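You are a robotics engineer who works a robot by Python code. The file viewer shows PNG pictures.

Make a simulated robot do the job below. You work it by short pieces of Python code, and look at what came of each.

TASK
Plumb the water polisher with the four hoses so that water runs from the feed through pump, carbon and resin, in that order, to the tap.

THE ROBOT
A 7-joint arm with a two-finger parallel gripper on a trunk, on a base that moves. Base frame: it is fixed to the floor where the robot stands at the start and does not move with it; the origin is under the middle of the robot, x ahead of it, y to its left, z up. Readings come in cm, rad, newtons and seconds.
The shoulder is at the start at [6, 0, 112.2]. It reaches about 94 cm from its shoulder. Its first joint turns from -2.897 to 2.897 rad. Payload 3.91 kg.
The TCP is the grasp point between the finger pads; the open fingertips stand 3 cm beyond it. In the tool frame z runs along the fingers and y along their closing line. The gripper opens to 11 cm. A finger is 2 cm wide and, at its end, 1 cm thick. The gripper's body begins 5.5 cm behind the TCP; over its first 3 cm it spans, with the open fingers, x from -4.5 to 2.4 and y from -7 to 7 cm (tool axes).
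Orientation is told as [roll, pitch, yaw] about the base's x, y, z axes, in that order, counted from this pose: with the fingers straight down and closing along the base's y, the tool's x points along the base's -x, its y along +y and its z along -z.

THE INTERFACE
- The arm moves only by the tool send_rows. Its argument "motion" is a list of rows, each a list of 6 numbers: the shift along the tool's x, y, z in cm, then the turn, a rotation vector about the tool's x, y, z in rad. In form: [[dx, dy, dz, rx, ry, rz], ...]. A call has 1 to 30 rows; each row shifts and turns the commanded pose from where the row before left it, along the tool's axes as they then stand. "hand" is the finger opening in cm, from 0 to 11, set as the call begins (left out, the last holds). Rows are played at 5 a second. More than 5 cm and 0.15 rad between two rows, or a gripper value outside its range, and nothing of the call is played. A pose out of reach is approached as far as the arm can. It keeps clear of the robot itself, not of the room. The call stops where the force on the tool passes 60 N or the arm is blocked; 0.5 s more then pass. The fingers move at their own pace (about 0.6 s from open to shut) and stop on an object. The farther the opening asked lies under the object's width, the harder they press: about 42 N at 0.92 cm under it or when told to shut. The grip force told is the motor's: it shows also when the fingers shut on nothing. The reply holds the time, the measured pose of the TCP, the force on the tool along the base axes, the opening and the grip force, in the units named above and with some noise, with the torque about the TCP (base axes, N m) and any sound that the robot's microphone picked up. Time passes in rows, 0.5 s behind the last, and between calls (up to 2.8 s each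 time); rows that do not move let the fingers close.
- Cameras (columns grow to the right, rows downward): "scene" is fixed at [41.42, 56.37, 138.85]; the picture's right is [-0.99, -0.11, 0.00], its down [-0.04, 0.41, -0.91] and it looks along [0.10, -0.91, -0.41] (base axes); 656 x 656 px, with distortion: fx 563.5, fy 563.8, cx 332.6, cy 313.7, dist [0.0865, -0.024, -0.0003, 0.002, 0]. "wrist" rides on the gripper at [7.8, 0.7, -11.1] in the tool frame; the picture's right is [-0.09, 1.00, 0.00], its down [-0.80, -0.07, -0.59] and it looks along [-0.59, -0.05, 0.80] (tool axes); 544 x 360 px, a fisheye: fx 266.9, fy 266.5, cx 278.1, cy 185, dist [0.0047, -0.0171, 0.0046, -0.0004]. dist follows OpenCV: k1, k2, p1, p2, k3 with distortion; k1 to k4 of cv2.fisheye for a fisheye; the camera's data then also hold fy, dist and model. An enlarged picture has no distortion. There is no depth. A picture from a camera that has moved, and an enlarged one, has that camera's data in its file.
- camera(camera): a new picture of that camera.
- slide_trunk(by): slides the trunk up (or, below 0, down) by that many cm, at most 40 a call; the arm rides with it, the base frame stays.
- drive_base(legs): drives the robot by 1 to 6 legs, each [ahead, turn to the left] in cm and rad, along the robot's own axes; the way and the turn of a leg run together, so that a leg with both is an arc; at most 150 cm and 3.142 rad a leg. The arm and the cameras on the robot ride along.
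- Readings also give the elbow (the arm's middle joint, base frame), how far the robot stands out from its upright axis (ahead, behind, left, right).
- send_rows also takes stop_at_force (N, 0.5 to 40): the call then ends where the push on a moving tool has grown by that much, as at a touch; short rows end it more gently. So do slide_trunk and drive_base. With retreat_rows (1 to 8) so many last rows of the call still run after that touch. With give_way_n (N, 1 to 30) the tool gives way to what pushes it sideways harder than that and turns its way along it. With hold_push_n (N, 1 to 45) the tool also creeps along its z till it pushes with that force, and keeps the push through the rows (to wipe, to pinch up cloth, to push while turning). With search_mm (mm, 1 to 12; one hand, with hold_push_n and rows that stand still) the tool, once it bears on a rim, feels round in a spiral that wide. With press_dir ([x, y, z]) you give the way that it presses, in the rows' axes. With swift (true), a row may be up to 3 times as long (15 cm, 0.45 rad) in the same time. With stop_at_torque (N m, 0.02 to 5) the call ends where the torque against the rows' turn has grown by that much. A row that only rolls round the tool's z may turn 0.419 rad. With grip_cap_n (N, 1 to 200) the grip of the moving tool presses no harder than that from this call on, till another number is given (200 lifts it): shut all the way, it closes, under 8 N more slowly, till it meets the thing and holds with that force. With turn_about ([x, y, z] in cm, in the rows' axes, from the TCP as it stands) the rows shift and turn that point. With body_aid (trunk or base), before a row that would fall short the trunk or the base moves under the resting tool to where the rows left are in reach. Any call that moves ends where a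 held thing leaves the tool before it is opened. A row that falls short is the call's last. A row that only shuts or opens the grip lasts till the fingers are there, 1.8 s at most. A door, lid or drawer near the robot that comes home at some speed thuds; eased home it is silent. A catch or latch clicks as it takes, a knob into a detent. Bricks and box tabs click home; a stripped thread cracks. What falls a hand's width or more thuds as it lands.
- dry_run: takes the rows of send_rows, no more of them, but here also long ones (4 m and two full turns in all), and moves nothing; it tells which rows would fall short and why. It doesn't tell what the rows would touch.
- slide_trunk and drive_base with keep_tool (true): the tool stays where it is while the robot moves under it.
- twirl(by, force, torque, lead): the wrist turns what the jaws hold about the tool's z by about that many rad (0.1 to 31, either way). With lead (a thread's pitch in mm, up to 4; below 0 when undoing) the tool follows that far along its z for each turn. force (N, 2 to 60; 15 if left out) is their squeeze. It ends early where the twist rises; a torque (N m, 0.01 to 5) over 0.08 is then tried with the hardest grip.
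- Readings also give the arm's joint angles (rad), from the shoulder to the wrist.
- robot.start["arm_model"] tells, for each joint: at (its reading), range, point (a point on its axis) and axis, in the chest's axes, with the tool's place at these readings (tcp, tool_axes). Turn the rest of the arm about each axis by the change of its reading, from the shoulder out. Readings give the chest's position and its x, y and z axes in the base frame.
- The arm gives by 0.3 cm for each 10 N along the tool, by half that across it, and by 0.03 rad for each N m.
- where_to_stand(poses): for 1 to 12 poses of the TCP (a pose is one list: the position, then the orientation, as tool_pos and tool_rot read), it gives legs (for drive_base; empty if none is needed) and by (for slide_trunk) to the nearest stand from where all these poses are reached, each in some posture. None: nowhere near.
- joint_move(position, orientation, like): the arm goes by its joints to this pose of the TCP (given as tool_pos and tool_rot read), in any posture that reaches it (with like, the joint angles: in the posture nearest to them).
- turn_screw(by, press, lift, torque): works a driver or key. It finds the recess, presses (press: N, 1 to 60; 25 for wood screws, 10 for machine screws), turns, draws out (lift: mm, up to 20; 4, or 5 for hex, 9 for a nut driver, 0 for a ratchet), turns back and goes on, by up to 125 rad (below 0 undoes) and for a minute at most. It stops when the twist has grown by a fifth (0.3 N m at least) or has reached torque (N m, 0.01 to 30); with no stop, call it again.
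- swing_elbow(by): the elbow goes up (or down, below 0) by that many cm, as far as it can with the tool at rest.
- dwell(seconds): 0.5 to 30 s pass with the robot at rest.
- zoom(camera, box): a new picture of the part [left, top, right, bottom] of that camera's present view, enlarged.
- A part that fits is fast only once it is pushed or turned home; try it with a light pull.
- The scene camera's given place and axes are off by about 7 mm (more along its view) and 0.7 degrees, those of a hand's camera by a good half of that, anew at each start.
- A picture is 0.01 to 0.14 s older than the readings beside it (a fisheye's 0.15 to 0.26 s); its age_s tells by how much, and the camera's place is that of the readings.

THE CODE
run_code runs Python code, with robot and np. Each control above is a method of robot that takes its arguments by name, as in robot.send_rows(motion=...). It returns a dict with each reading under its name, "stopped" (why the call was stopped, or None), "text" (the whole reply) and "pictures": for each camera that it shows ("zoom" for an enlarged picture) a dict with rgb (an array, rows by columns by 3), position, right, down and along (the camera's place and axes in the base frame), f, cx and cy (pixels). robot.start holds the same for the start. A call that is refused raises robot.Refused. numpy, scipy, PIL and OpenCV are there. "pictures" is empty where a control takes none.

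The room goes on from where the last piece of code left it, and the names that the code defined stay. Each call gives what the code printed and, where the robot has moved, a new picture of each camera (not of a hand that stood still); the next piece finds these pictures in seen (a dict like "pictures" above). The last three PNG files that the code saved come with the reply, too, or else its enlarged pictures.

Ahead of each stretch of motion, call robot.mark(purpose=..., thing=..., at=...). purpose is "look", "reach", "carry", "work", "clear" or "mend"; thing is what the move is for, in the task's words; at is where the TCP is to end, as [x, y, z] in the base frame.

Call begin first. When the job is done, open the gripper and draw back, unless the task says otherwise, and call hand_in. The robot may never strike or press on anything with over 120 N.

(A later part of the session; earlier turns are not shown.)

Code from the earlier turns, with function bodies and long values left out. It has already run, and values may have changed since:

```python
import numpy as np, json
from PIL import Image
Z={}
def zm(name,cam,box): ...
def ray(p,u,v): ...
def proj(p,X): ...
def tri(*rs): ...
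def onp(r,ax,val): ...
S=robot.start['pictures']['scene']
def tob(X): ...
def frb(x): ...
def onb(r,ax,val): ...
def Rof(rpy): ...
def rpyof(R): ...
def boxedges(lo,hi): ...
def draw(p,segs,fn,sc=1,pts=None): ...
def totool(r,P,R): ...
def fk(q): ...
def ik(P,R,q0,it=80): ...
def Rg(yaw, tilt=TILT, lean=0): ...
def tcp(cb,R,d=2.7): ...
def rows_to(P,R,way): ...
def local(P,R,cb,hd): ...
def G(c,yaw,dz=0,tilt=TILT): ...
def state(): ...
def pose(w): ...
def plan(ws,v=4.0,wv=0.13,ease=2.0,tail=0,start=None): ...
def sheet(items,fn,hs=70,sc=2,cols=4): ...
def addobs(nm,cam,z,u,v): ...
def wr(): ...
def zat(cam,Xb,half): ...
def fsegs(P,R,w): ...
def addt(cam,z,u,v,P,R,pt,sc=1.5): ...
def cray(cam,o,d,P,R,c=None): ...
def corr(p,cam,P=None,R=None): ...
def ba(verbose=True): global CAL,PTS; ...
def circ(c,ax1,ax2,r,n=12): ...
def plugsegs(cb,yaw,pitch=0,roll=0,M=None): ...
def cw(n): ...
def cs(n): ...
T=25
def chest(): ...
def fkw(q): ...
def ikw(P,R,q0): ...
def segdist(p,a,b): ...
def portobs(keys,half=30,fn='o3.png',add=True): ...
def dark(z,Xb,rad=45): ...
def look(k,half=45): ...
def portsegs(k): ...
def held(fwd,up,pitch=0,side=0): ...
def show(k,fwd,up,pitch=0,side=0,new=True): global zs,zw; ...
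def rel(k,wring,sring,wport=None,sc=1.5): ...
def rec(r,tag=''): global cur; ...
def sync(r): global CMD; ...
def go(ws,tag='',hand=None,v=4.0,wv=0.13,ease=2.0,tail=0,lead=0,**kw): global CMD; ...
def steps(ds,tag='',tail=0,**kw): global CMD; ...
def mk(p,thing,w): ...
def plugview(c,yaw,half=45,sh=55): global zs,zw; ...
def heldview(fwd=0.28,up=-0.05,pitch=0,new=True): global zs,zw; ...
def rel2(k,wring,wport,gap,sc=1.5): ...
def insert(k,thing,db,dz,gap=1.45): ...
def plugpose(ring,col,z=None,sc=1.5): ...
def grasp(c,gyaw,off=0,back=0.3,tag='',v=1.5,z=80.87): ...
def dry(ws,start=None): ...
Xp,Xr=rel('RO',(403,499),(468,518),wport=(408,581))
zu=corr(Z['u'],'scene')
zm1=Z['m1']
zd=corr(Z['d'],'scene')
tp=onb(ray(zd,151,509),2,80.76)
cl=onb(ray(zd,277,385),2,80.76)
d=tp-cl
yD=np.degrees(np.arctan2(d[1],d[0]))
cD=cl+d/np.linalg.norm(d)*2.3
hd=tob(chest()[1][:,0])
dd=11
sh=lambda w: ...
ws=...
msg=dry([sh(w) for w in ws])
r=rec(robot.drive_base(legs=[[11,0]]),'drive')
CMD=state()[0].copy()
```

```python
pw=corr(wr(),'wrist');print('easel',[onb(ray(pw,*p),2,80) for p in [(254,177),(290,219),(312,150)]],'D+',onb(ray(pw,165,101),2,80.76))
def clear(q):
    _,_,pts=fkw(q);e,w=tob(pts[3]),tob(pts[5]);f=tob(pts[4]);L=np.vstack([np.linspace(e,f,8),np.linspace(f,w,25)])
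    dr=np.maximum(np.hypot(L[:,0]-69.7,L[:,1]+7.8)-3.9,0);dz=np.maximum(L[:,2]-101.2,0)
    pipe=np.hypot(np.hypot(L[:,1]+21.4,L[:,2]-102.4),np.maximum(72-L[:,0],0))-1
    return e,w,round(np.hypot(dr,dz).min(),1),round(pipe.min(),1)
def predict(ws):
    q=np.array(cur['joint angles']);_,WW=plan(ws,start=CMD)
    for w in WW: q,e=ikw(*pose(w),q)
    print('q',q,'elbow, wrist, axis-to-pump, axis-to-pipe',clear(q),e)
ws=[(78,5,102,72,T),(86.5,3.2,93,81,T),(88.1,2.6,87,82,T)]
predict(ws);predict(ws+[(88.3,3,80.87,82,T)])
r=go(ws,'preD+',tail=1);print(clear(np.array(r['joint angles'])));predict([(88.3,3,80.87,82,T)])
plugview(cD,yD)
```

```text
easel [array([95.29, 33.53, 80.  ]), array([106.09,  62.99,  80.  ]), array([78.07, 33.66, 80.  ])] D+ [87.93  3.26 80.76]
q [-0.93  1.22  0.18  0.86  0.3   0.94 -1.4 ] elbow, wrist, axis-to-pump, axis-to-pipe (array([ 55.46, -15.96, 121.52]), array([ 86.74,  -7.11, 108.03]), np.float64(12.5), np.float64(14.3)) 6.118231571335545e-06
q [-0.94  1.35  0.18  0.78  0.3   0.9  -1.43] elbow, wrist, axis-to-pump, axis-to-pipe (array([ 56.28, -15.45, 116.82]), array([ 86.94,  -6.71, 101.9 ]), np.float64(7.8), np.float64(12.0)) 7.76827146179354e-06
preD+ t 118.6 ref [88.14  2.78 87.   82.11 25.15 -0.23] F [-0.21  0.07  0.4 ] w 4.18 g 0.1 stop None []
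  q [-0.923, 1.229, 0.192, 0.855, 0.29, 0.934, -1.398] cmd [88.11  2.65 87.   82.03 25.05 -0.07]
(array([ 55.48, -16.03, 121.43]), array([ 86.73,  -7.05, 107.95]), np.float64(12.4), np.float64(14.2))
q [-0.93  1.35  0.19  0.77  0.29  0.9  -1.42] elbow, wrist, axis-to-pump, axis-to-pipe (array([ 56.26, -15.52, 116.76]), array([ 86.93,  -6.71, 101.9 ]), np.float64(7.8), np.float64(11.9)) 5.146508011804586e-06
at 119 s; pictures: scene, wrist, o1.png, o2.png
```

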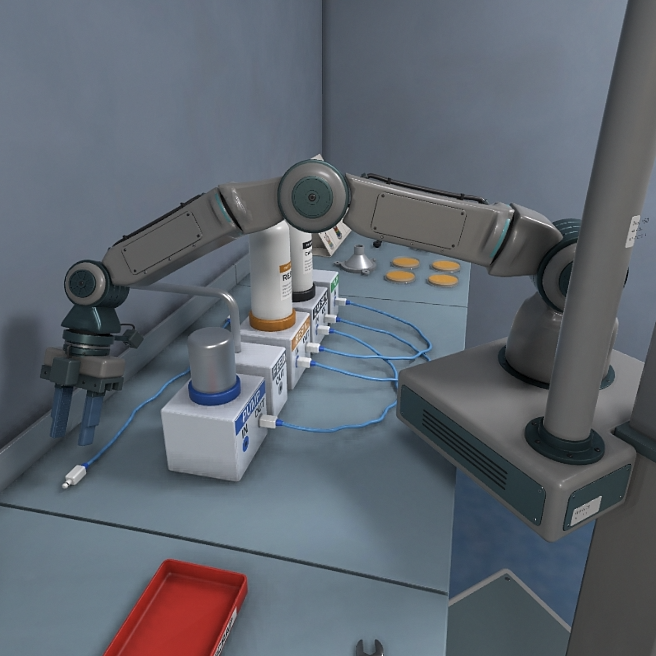

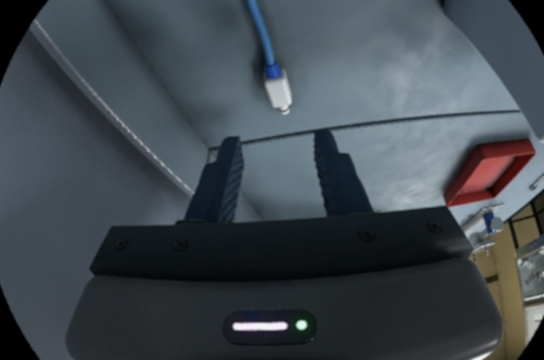

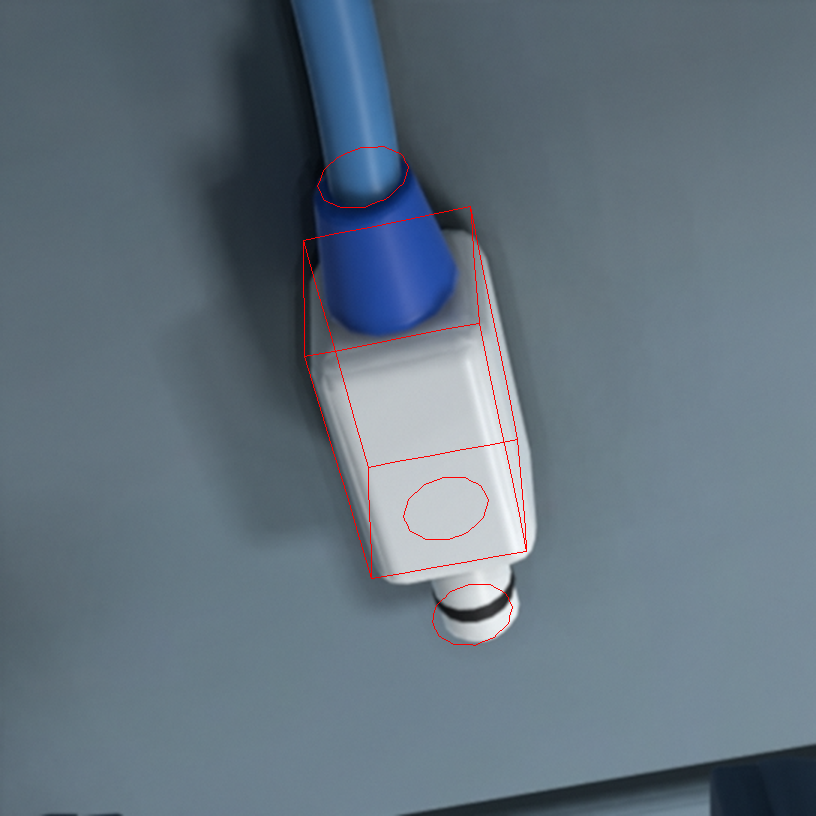

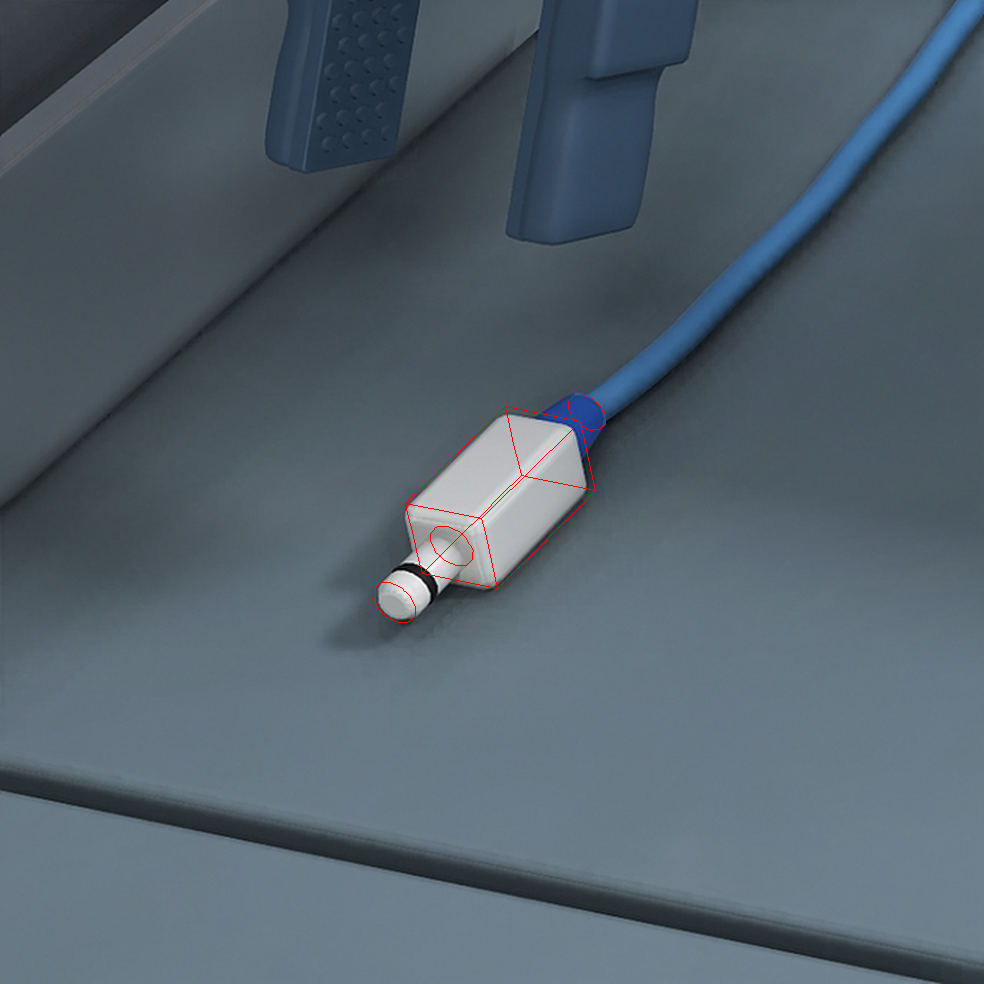

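```python
c,yaw=plugpose((477,615),(363,186))
grasp(c,84,off=0,back=0.35,tag='D+',v=2.0)
```

```text
plug [88.27  3.39 80.76] yaw 90.57236383921932 len 4.555581935824666
ref [88.23  3.04 80.76]
down D+ t 121.4 ref [88.08  3.1  80.8  83.94 24.98  0.06] F [0.18 0.13 0.6 ] w 4.18 g 0.1 stop None []
  q [-0.93, 1.365, 0.206, 0.749, 0.272, 0.925, -1.443] cmd [88.19  3.06 80.85 83.98 24.99  0.02]
shut t 122.5 ref [88.1   3.13 80.75 83.94 24.98  0.06] F [ 0.96 -0.37 -0.5 ] w 1.49 g 38.8 stop None ['mean force: [0.07, -0.69, -0.05]']
at 123 s; pictures: scene, wrist, o1.png, o2.png
```

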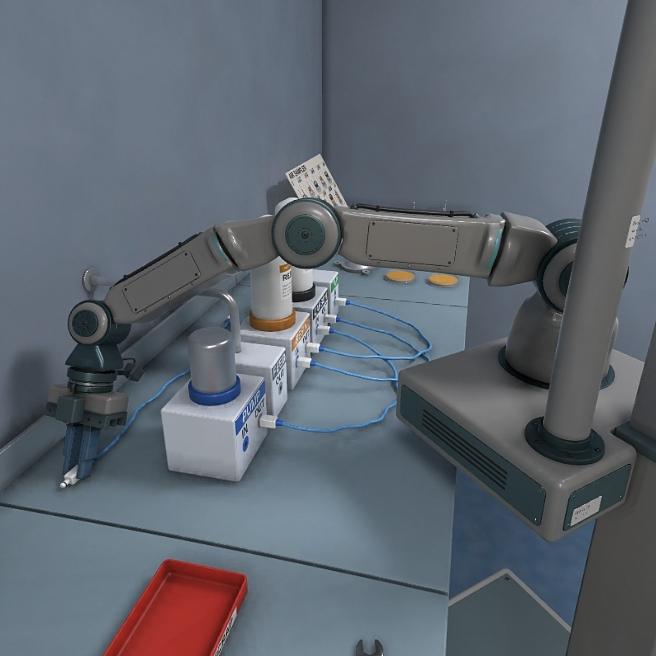

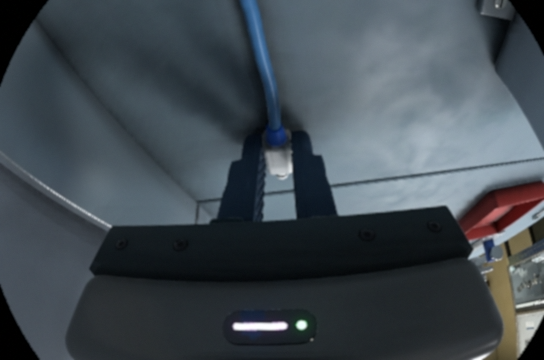

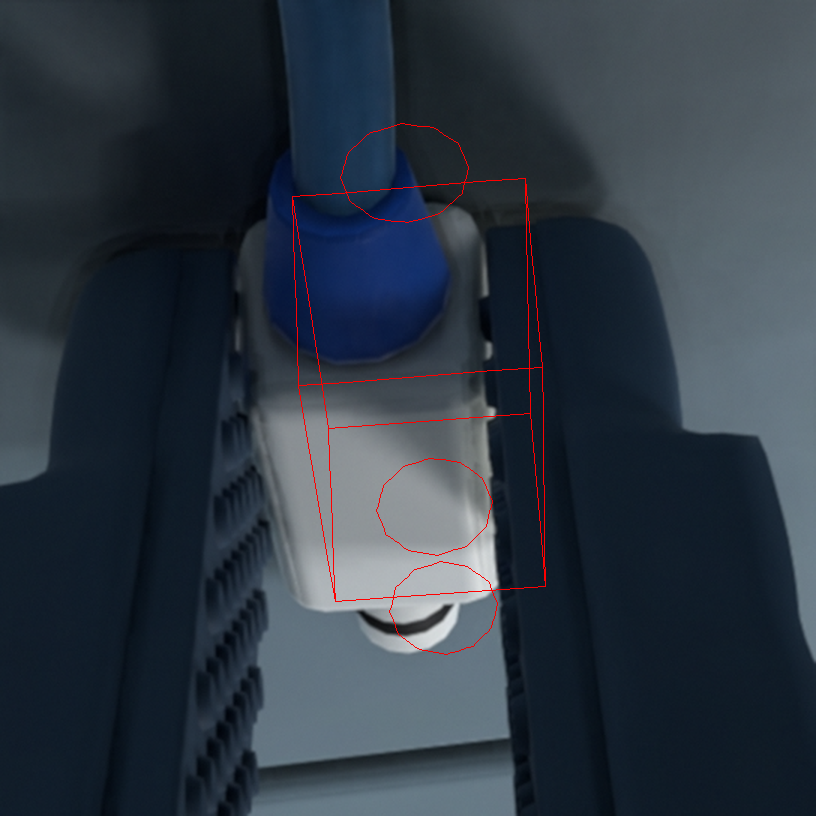

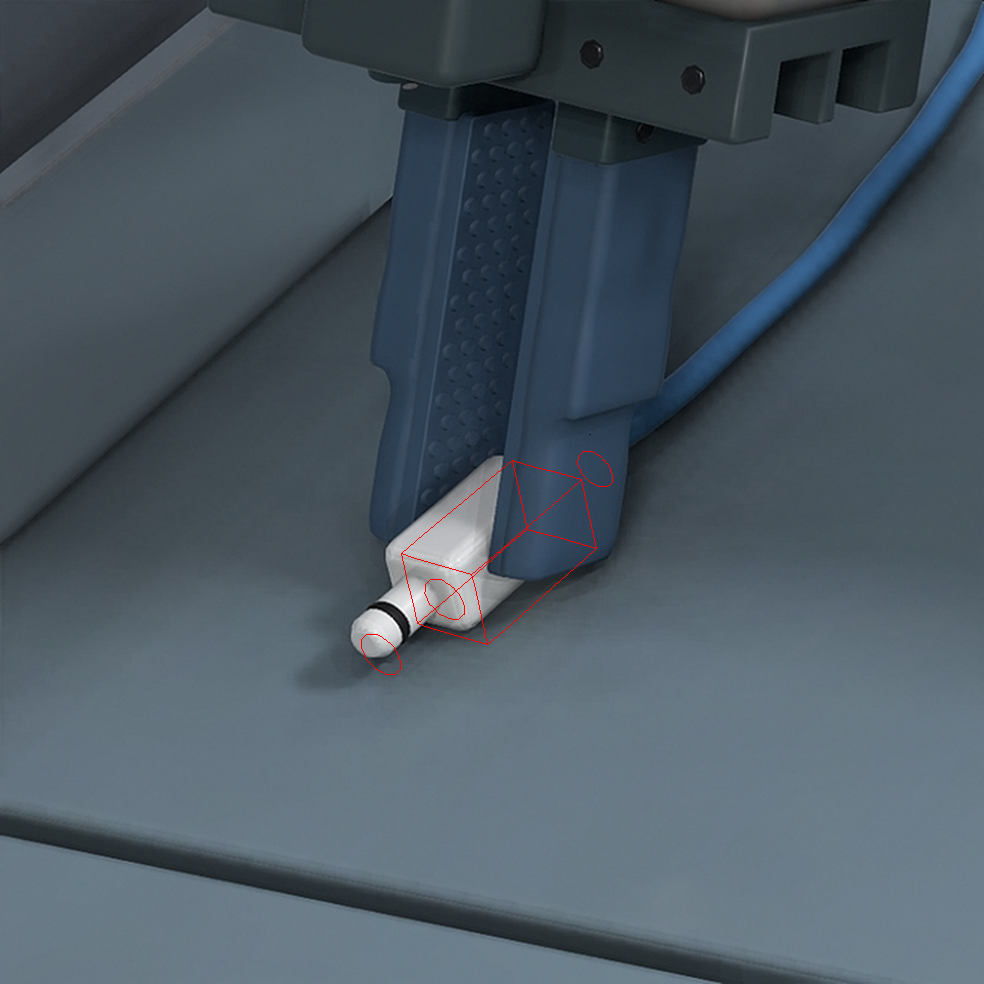

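```python
mk('carry','fourth hose to the feed OUT port',(62.0,-21.4,85.08,0))
ws=[(87.5,6,92,78,30),(87,11,110,60,52),(86,13,127,44,70),(83,13,135,34,75)]
predict(ws)
r=go(ws,'liftD',v=3.0,ease=3,tail=1)
Z['m1']=corr(robot.zoom(camera='scene',box=[0,280,260,540])['pictures']['zoom'],'scene')
```

```text
q [-0.88  0.36  0.49  1.51  1.   -0.   -1.17] elbow, wrist, axis-to-pump, axis-to-pipe (array([ 35.32, -18.55, 146.52]), array([ 64.42,   0.46, 141.01]), np.float64(40.2), np.float64(44.0)) 5.3542713359032886e-05
liftD t 127.6 ref [ 82.8   13.01 135.28  33.46  75.17   0.57] F [ 0.07  0.21 -0.9 ] w 1.49 g 39.3 stop None []
  q [-0.902, 0.356, 0.452, 1.508, 0.962, 0.005, -1.119] cmd [ 82.94  13.   135.08  33.84  75.05   0.17]
at 128 s; pictures: scene, wrist, 272_zoom.png
```

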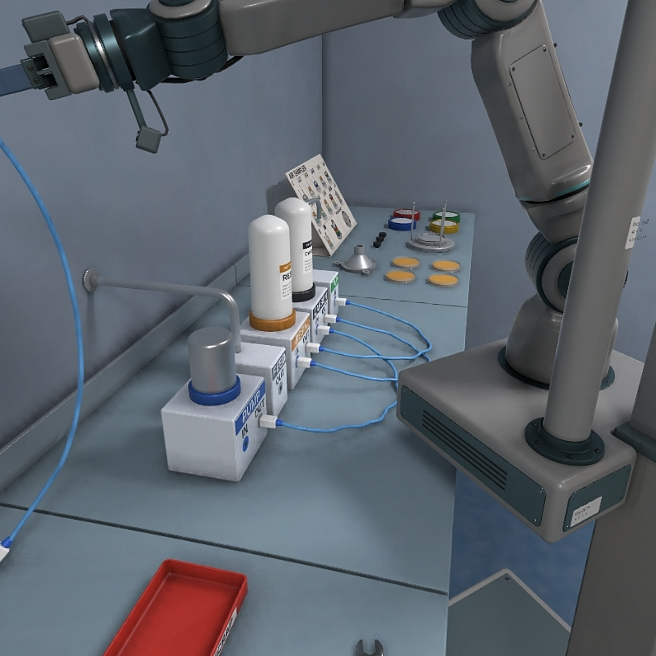

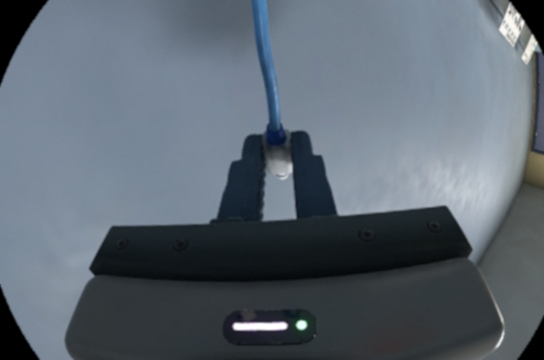

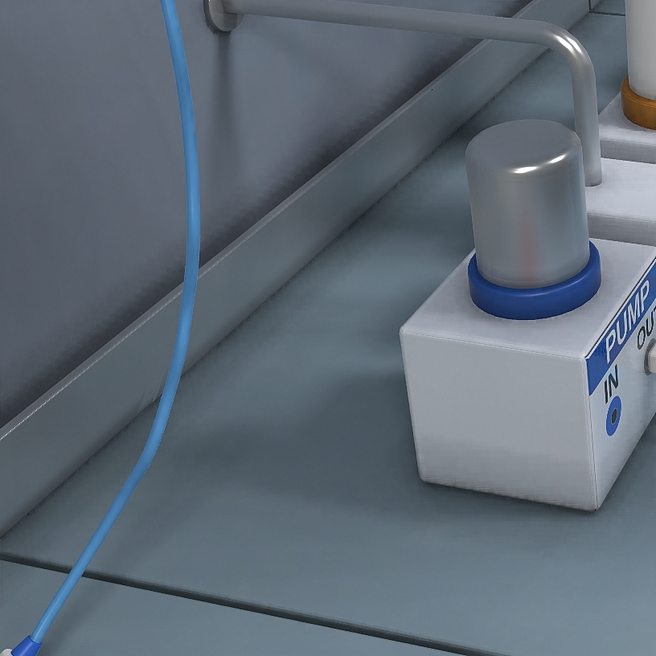

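```python
p=corr(robot.camera(camera='scene')['pictures']['scene'],'scene');Image.fromarray(p['rgb']).save('o1.png')
z=corr(robot.zoom(camera='scene',box=[0,490,110,600])['pictures']['zoom'],'scene');Image.fromarray(z['rgb']).save('o2.png')
for zz in (81,83,85,88): print(zz,onb(ray(p,8,542),2,zz))
for (u,v) in [(2,145),(45,215),(72,290),(81,370),(68,450),(40,497),(8,542)]: print((u,v),[onb(ray(p,u,v),1,b) for b in (5,10,15)])
```

```text
81 [88.18 16.87 81.  ]
83 [86.3  18.41 83.  ]
85 [84.43 19.95 85.  ]
88 [81.62 22.25 88.  ]
(2, 145) [array([ 86.44,   5.  , 129.75]), array([ 81.77,  10.  , 130.61]), array([ 77.11,  15.  , 131.47])]
(45, 215) [array([ 82.89,   5.  , 121.98]), array([ 78.53,  10.  , 123.52]), array([ 74.18,  15.  , 125.06])]
(72, 290) [array([ 81.36,   5.  , 112.54]), array([ 77.13,  10.  , 114.91]), array([ 72.91,  15.  , 117.28])]
(81, 370) [array([ 82.45,   5.  , 100.83]), array([ 78.14,  10.  , 104.23]), array([ 73.82,  15.  , 107.63])]
(68, 450) [array([87.3 ,  5.  , 86.78]), array([82.56, 10.  , 91.42]), array([77.81, 15.  , 96.05])]
(40, 497) [array([94.2 ,  5.  , 76.68]), array([88.85, 10.  , 82.2 ]), array([83.5 , 15.  , 87.72])]
(8, 542) [array([102.64,   5.  ,  65.58]), array([96.55, 10.  , 72.07]), array([90.45, 15.  , 78.57])]
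at 129 s; pictures: o1.png, o2.png
```

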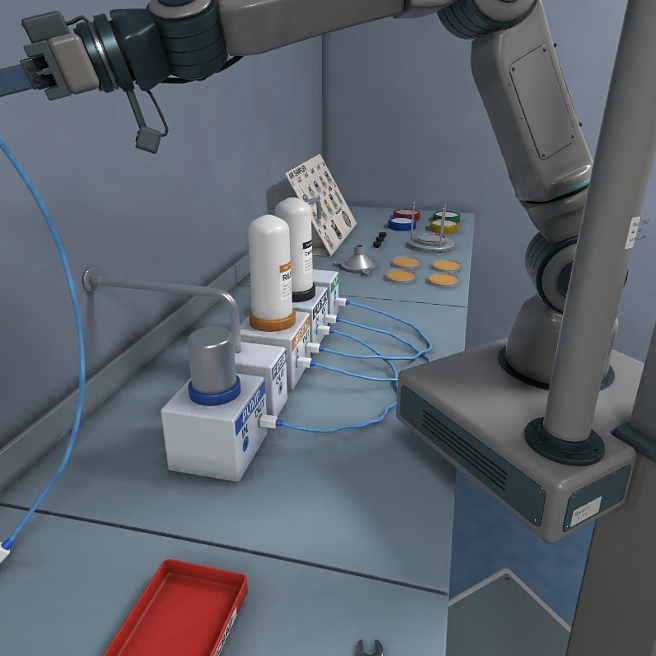

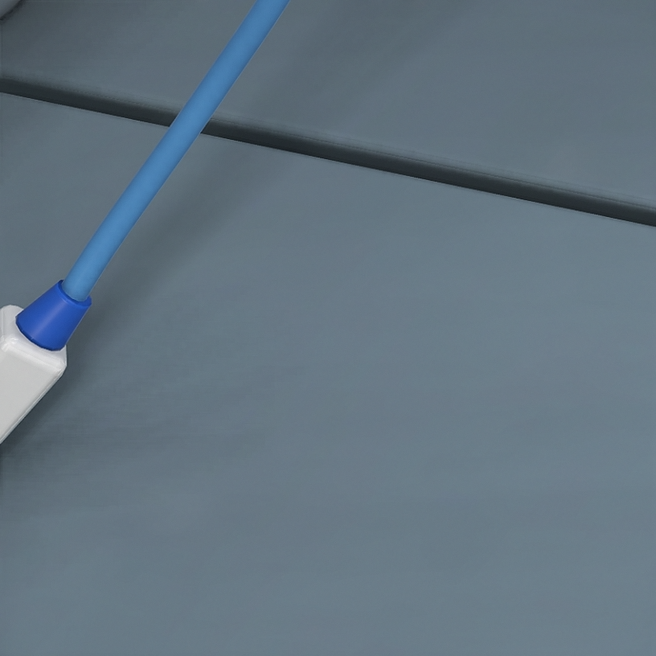

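```python
ws=[(76,6.5,134.5,22,68),(63,4,133,10,50)]
rest=[(55.5,-2,119,3,32),(55.5,-13,102,0,25),(59.2,-21.45,85.1,0.2,25)]
rows,_=plan(ws+rest,start=CMD);print(len(rows),robot.dry_run(motion=rows)['text'])
r=go(ws,'drawD',v=2.2,wv=0.09,ease=2.5,tail=1)
Z['m1']=corr(robot.zoom(camera='scene',box=[100,370,360,630])['pictures']['zoom'],'scene')
```

```text
22 every row is in reach
drawD t 133.3 ref [ 63.07   3.87 132.89  10.43  50.36  -0.34] F [-0.54 -0.48 -0.1 ] w 1.49 g 39.0 stop None []
  q [-2.054, -0.122, -0.506, 1.854, -0.761, 0.744, 0.967] cmd [ 63.02   3.96 132.97  10.13  50.11  -0.1 ]
at 133 s; pictures: scene, wrist, 279_zoom.png
```

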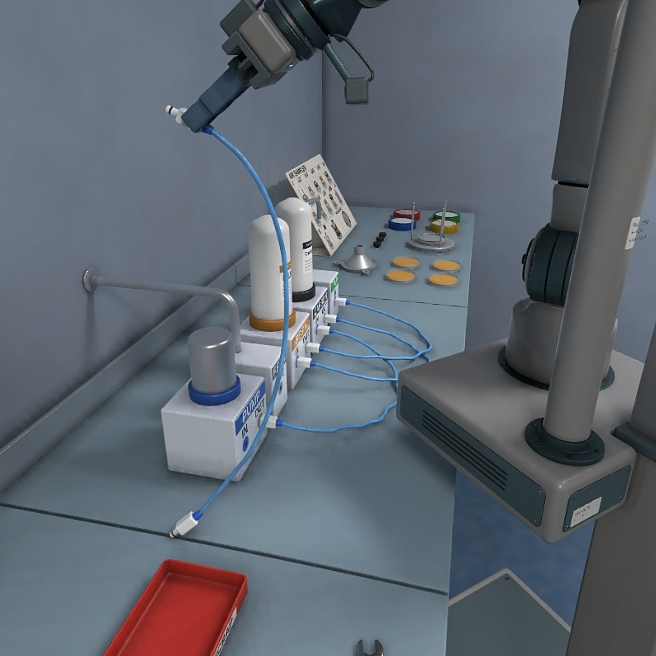

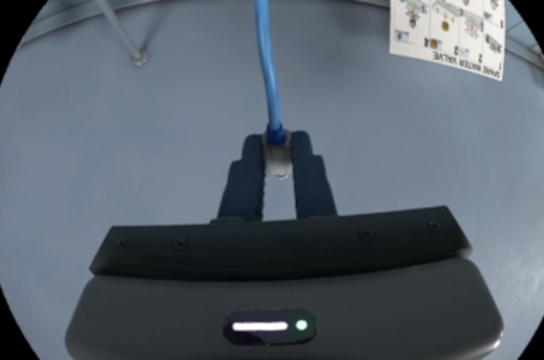

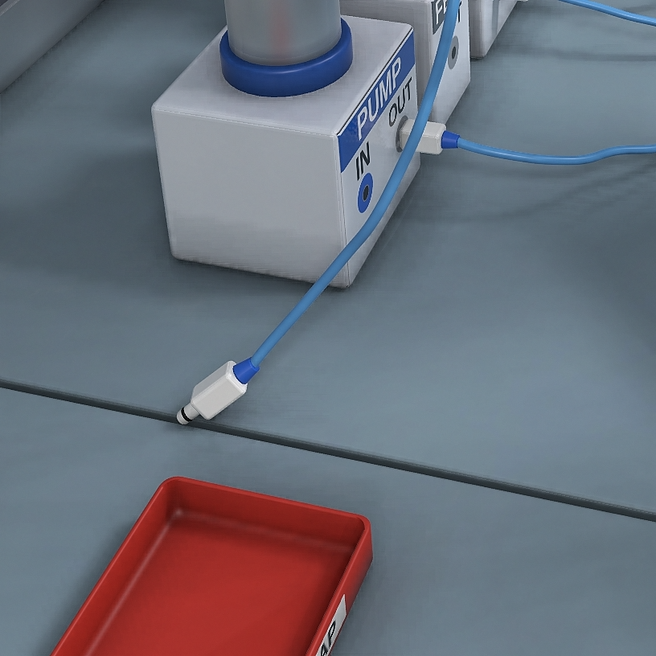

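```python
print('nipple',onb(ray(Z['m1'],182,418),2,80.4))
rest=[(55.5,0,122,4,34),(54,-10,105,0,25),(57.5,-20,90,0,25),(59.15,-21.45,85.1,0.2,25)]
for i in range(1,5): predict(rest[:i])
rows,_=plan(rest,start=CMD,v=3.0);print(len(rows),robot.dry_run(motion=rows)['text'])
P_,R_=pose(rest[-1]+(0,))
later=rows_to(P_,R_,[pose(w+(25,0)) for w in [(62.5,-21.45,85.1,0),(60,-21.4,89,0),(56,-5,92,15),(62,8,90,25),(70,11,84,30),(70,11,80.9,30),(60,6,88,20),(59.2,-4.7,85.1,0),(62.5,-4.7,85.1,0)]])
print(robot.dry_run(motion=plan(rest,start=CMD,v=4.0)[0]+later)['text'])
```

```text
nipple [68.43 10.59 80.4 ]
q [-2.07 -0.19 -0.48  2.1  -0.64  0.84  1.07] elbow, wrist, axis-to-pump, axis-to-pipe (array([ 19.54, -26.04, 150.06]), array([ 42.56,  -0.91, 141.24]), np.float64(46.7), np.float64(51.9)) 8.833052454505087e-07
q [-1.95 -0.05 -0.71  2.47 -0.63  0.37  1.  ] elbow, wrist, axis-to-pump, axis-to-pipe (array([ 21.58, -21.97, 150.2 ]), array([ 44.19, -10.  , 126.03]), np.float64(33.0), np.float64(37.2)) 8.340591000043983e-06
q [-1.31  0.49 -0.5   2.54 -0.57 -0.33  0.71] elbow, wrist, axis-to-pump, axis-to-pipe (array([ 37.82, -13.01, 144.08]), array([ 47.69, -20.  , 111.03]), np.float64(23.4), np.float64(24.8)) 3.8087731620789715e-06
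q [-1.21  0.67 -0.45  2.48 -0.51 -0.46  0.64] elbow, wrist, axis-to-pump, axis-to-pipe (array([ 43.62, -12.41, 139.65]), array([ 49.34, -21.49, 106.13]), np.float64(21.2), np.float64(22.0)) 2.163528364351576e-06
21 would fall short: row 16 (row 16: joint 4 at its end (1 is at the shoulder); short by 2.0 cm and 0.0 rad; another posture of the arm reaches the last pose; with body_aid the robot looks for a place from which the rows are in reach)
would fall short: row 13 (row 13: joint 4 at its end (1 is at the shoulder); short by 1.3 cm and 0.0 rad; another posture of the arm reaches the last pose; with body_aid the robot looks for a place from which the rows are in reach)
at 134 s; pictures: scene, wrist
```

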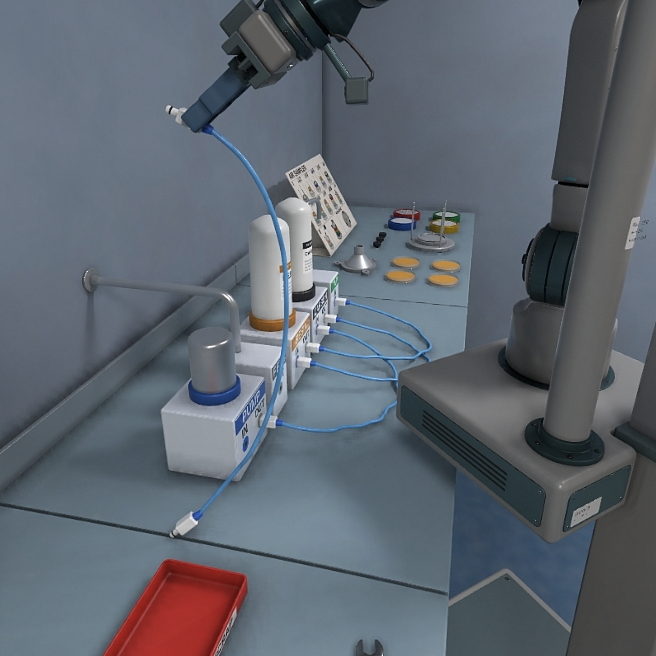

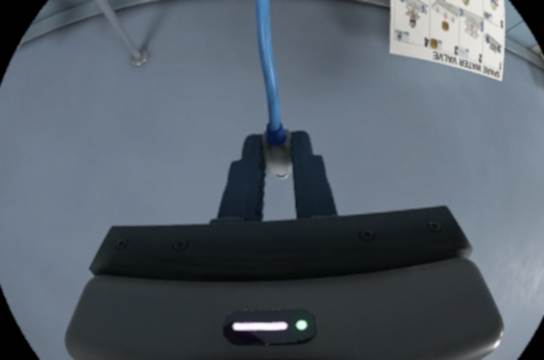

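```python
rest=[(55.5,0,122,4,33),(55.5,-9,106,0,19),(58.3,-19,92,0,19),(59.15,-21.45,85.1,0.2,25)]
rows,WW=plan(rest,start=CMD,v=3.0);q=np.array(cur['joint angles']);mx=0
for w in WW: q,e=ikw(*pose(w),q);mx=max(mx,q[3])
print(mx,q,len(rows),robot.dry_run(motion=rows)['text'])
m=robot.dry_run(motion=rows+later[:30-len(rows)])['text'];print(m)
if 'every row' in m and mx<2.53:
    r=go(rest,'preFO',v=3.0,tail=1)
    show('FO',0.35,-0.1)
```

```text
2.4795001054972947 [-0.55  0.64  0.26  2.48  0.33 -0.42 -0.39] 21 every row is in reach
every row is in reach
preFO t 138.2 ref [ 58.99 -21.29  85.35  -0.06  25.1    0.06] F [-0.04  0.3   0.2 ] w 1.49 g 39.2 stop None []
  q [-0.606, 0.625, 0.209, 2.482, 0.265, -0.408, -0.304] cmd [ 59.1  -21.4   85.18   0.12  25.03   0.02]
nipple tip [ 62.09 -21.29  85.26] axis [ 1. -0.  0.] port [ 63.8  -21.32  84.96]
at 138 s; pictures: scene, wrist, o1.png, o2.png
```

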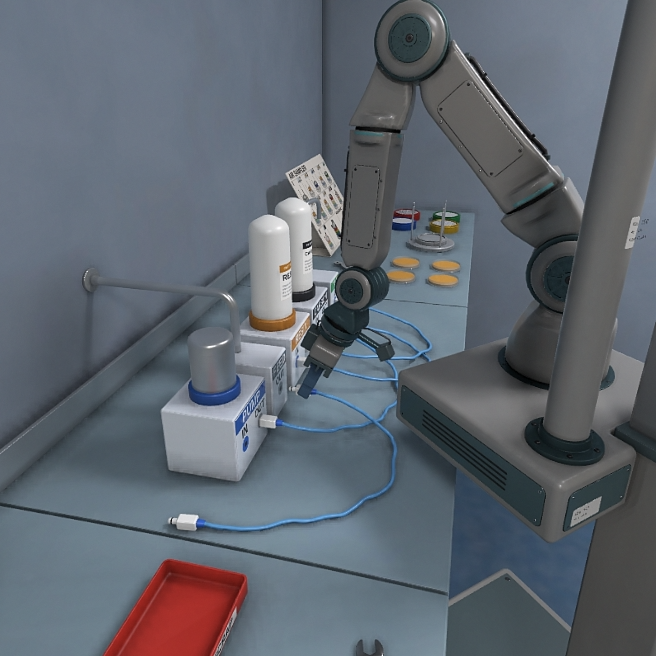

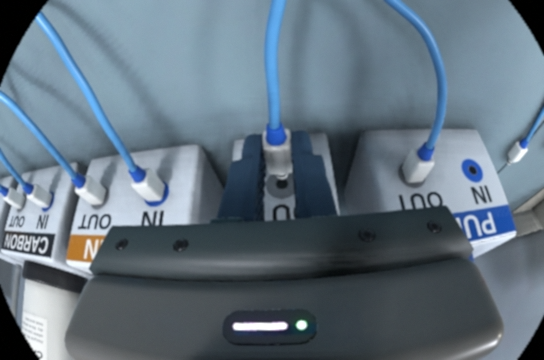

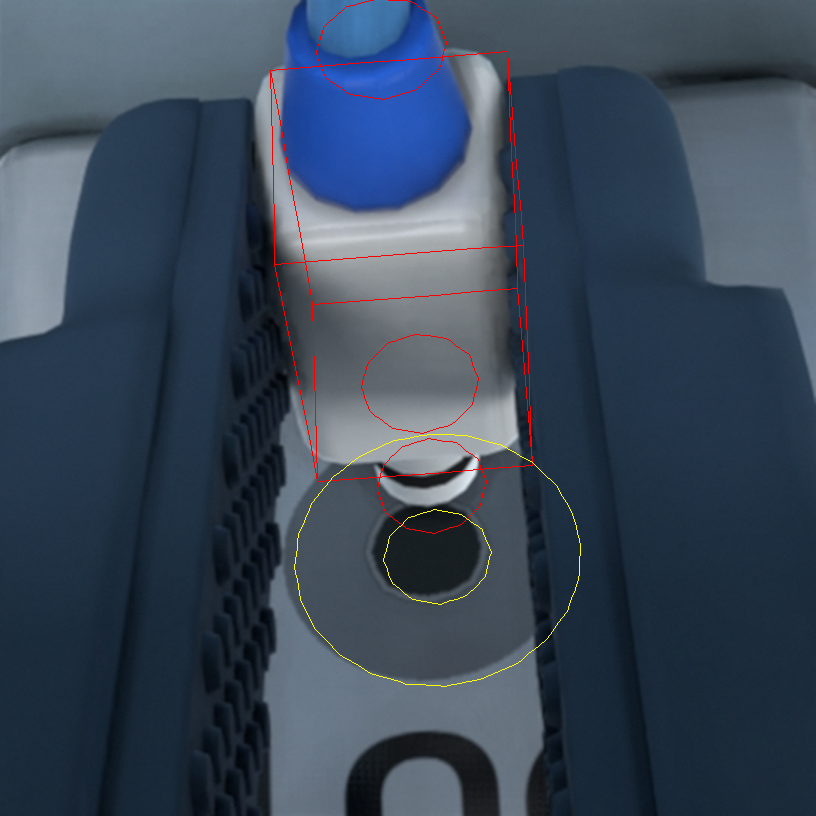

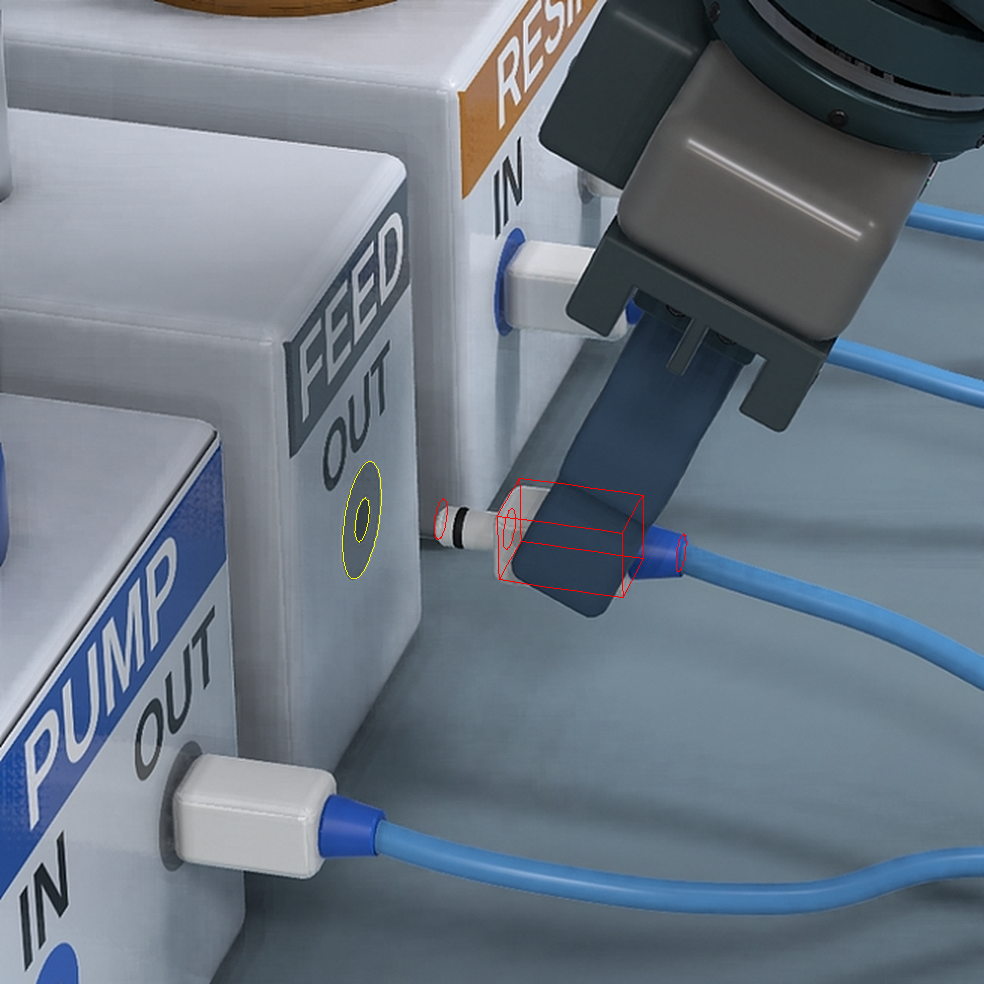

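```python
Xp,Xr=rel('FO',(427,481),(460,527),wport=(427,551))
d=Xp-Xr;print(d)
if abs(d[1])<0.4 and abs(d[2])<0.35:
    ok=insert('FO','fourth hose into the feed OUT port',d[1],d[2],gap=d[0]-0.5)
    CMD[:3]=0.5*(CMD[:3]+state()[0][:3]-[0.3,0,0]);CMD[3:]=[0.2,25,0]
    Z['m1']=corr(robot.zoom(camera='scene',box=[140,465,250,575])['pictures']['zoom'],'scene')
```

```text
port px 426.75 550.75 port [ 63.83 -21.41  84.89] [0.01, 0.01] ring [ 61.7  -21.33  85.07] [0.05, 0.05] port-ring [ 2.13 -0.09 -0.18] ring-ref [ 2.7  -0.04 -0.28]
[ 2.13 -0.09 -0.18]
push FO t 140.9 ref [ 62.02 -21.41  85.06  -0.17  24.12   0.29] F [-21.71   0.04   5.1 ] w 1.49 g 38.6 stop None ['heard: snap']
  M [ 0.04  0.15 -0.09] cmd [ 63.04 -21.49  85.     0.12  25.03   0.02]
pull FO t 142.0 ref [ 62.04 -21.41  84.92   0.    25.55   0.11] F [6.57 1.41 2.7 ] w 1.48 g 38.9 stop None ['mean force: [6.67, 1.34, 1.36]']
  M [ 0.04 -0.21  0.06] cmd [ 61.62 -21.49  85.     0.12  25.03   0.02]
at 142 s; pictures: scene, wrist, 294_zoom.png
```

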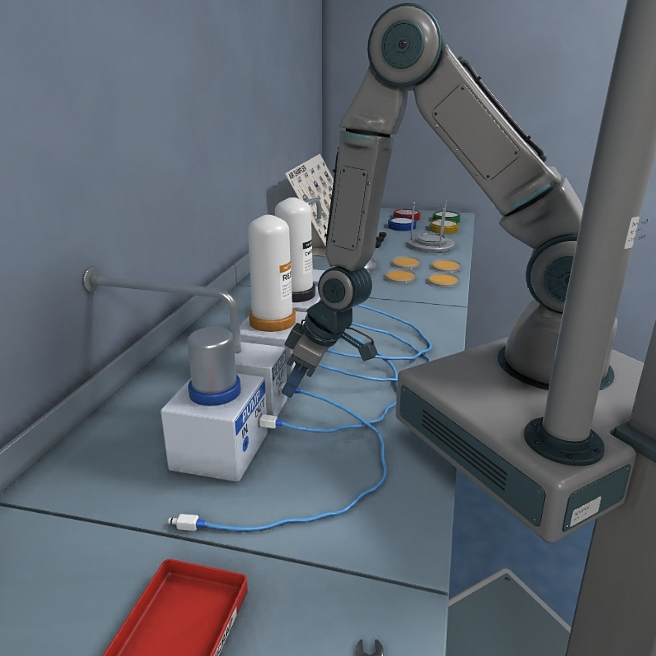

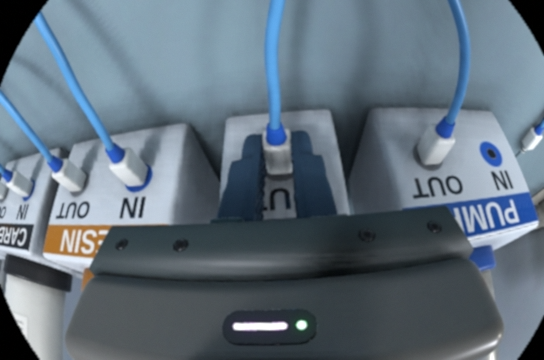

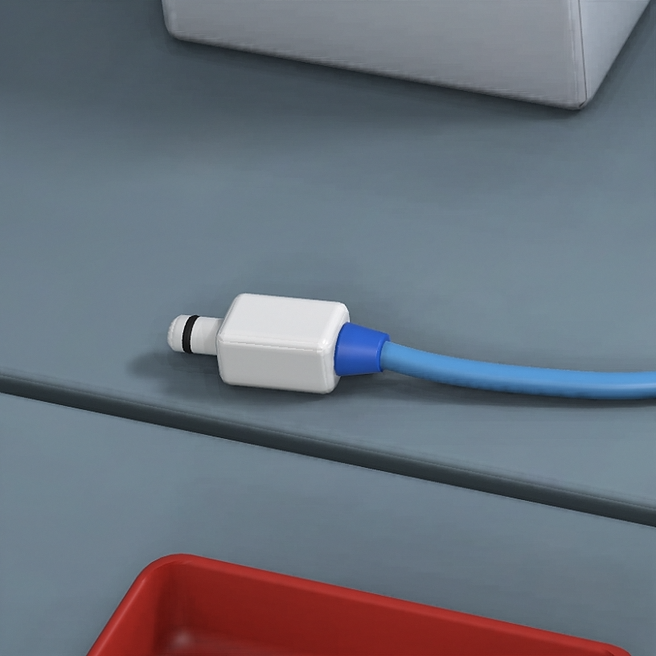

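```python
tp=onb(ray(Z['m1'],171,331),2,80.76);cl=onb(ray(Z['m1'],386,353),2,80.76);d=tp-cl;yaw=np.degrees(np.arctan2(d[1],d[0]));c0=cl+d/np.linalg.norm(d)*2.3;print(tp,cl,yaw,c0)
mk('clear','fourth hose at the feed OUT port',(60.3,-21.4,88.3,0))
r=go([(60.3,-21.4,88.3,0,T)],'off',hand=3.6,lead=2,v=2.0,ease=1.0)
f=np.array([np.cos(np.radians(yaw)),np.sin(np.radians(yaw))]);pp=c0[:2]-1.0*f
mk('reach','fourth hose (feed to pump), free plug',(c0[0],c0[1],80.85,yaw))
r=go([(59,-8,90.5,yaw*0.4,T),(61,5,89,yaw*0.8,T),(pp[0],pp[1],84,yaw,T)],'preD-',tail=1)
plugview(c0,yaw)
```

```text
[69.96  8.67 80.76] [64.79  8.06 80.76] 6.678707427477843 [67.08  8.33 80.76]
off t 144.6 ref [ 60.21 -21.41  88.15   0.    25.15  -0.  ] F [-0.63  0.92  0.6 ] w 3.57 g 0.1 stop None []
  q [-0.627, 0.531, 0.185, 2.461, 0.29, -0.295, -0.318] cmd [ 60.27 -21.4   88.25   0.    25.05  -0.  ]
preD- t 147.4 ref [66.13  8.18 83.83  6.65 24.87  0.17] F [-0.51  0.74 -0.3 ] w 3.57 g 0.1 stop None []
  q [-1.778, 0.864, -0.431, 1.93, 1.138, 0.077, -0.476] cmd [66.1   8.2  83.95  6.67 24.96  0.05]
at 147 s; pictures: scene, wrist, o1.png, o2.png
```

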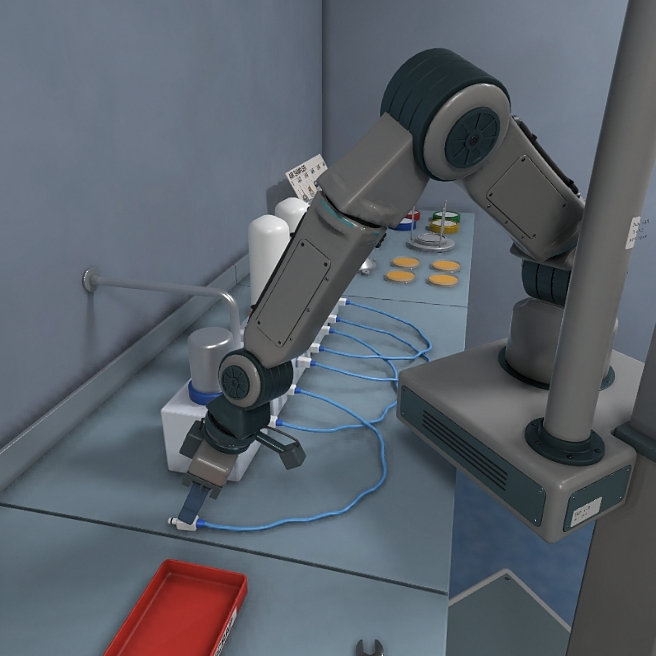

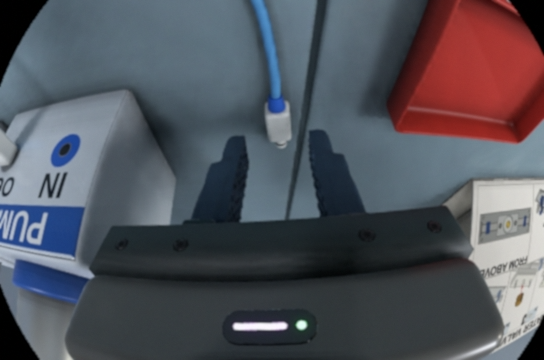

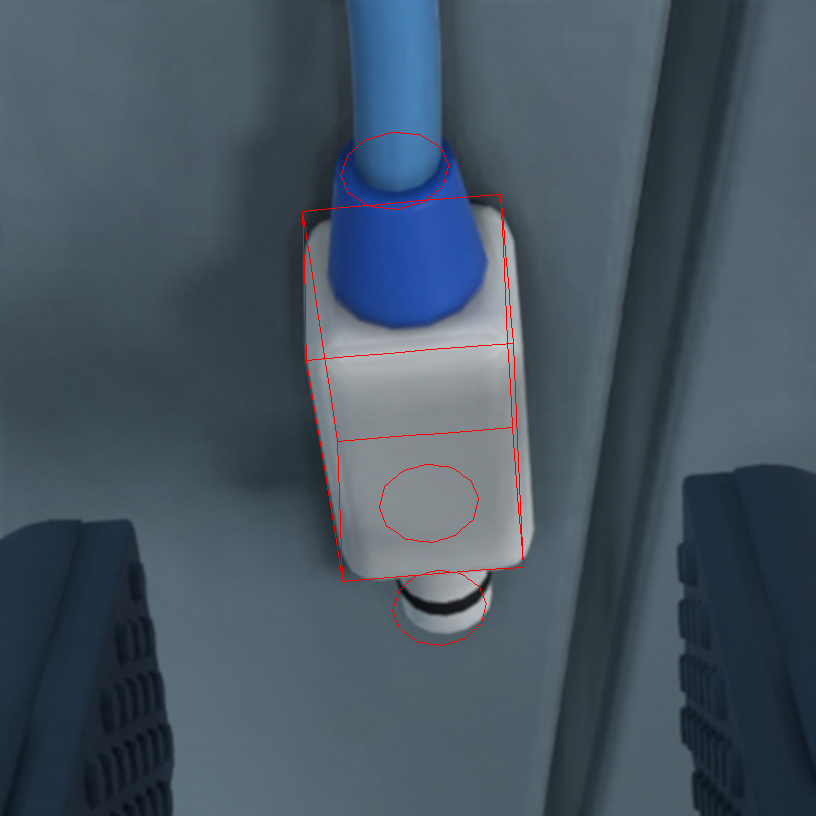

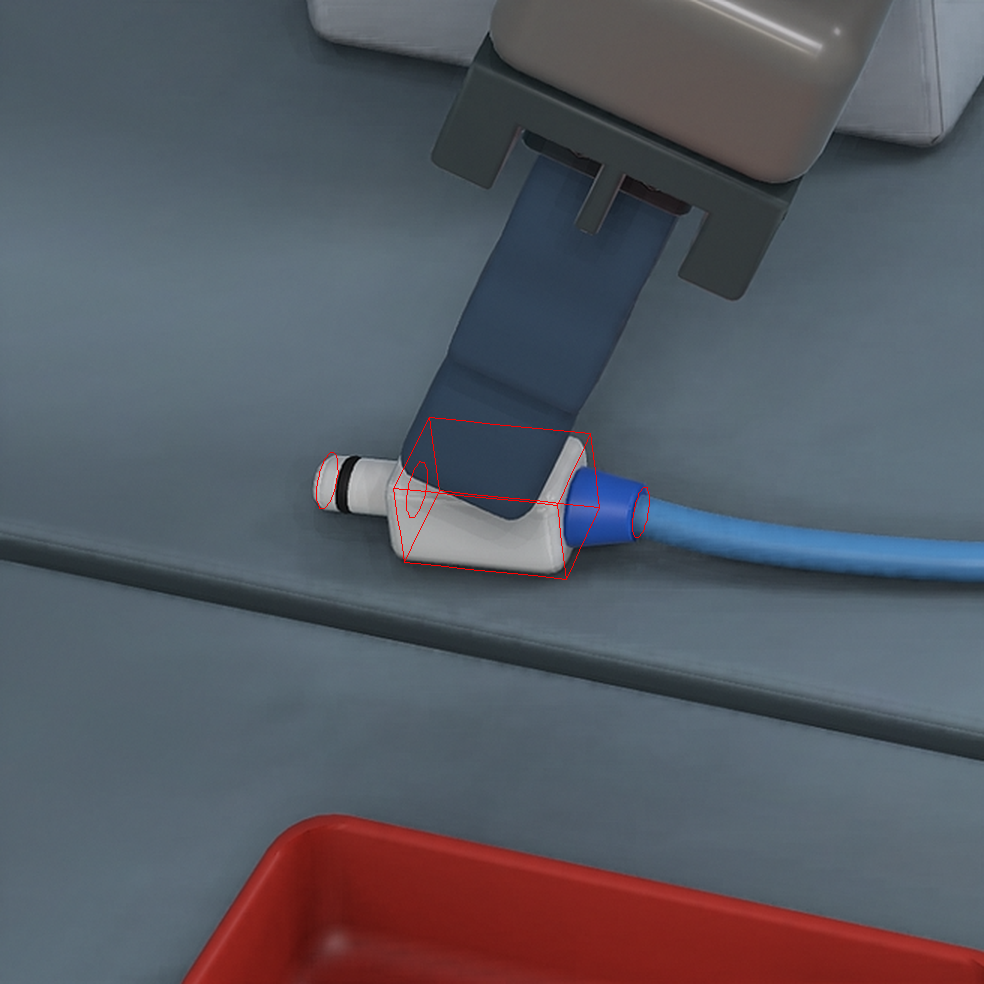

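```python
c,yaw=plugpose((444,608),(396,168))
grasp(c,yaw,off=0,back=0.35,tag='D-')
Image.open('o1.png').save('o0.png')
assert 1.35<cur['gripper_width']<1.6
mk('carry','fourth hose to the pump IN port',(62.0,-4.75,85.08,0))
r=go([(64.5,7.5,84,6,T),(59.8,3,85.6,3,T),(59.1,-4.75,85.08,0.2,T)],'prePI',tail=1,v=2.8)
show('PI',0.35,-0.12)
```

```text
plug [67.01  8.35 80.76] yaw 7.2368986838969755 len 4.5145807024788365
ref [66.66  8.31 80.76]
down D- t 149.3 ref [66.61  8.31 80.96  7.16 24.87  0.17] F [ 0.16  0.32 -0.3 ] w 3.57 g 0.0 stop None []
  q [-1.67, 0.911, -0.298, 1.894, 1.122, -0.01, -0.506] cmd [66.65  8.31 80.9   7.21 24.96  0.05]
shut t 149.8 ref [66.64  8.33 80.95  7.16 24.87  0.17] F [ 0.59 -0.63 -0.8 ] w 1.48 g 41.9 stop None ['mean force: [0.03, -0.33, -0.01]']
prePI t 152.2 ref [59.14 -4.85 85.18  0.46 25.04 -0.17] F [-0.14  0.28  0.7 ] w 1.48 g 41.4 stop None []
  q [-1.264, 0.642, 0.035, 2.346, 0.777, -0.328, -0.297] cmd [59.11 -4.78 85.11  0.28 25.01 -0.05]
nipple tip [62.24 -4.83 85.07] axis [1.   0.01 0.  ] port [63.72 -4.6  84.96]
at 152 s; pictures: scene, wrist, o0.png, o1.png, o2.png
```

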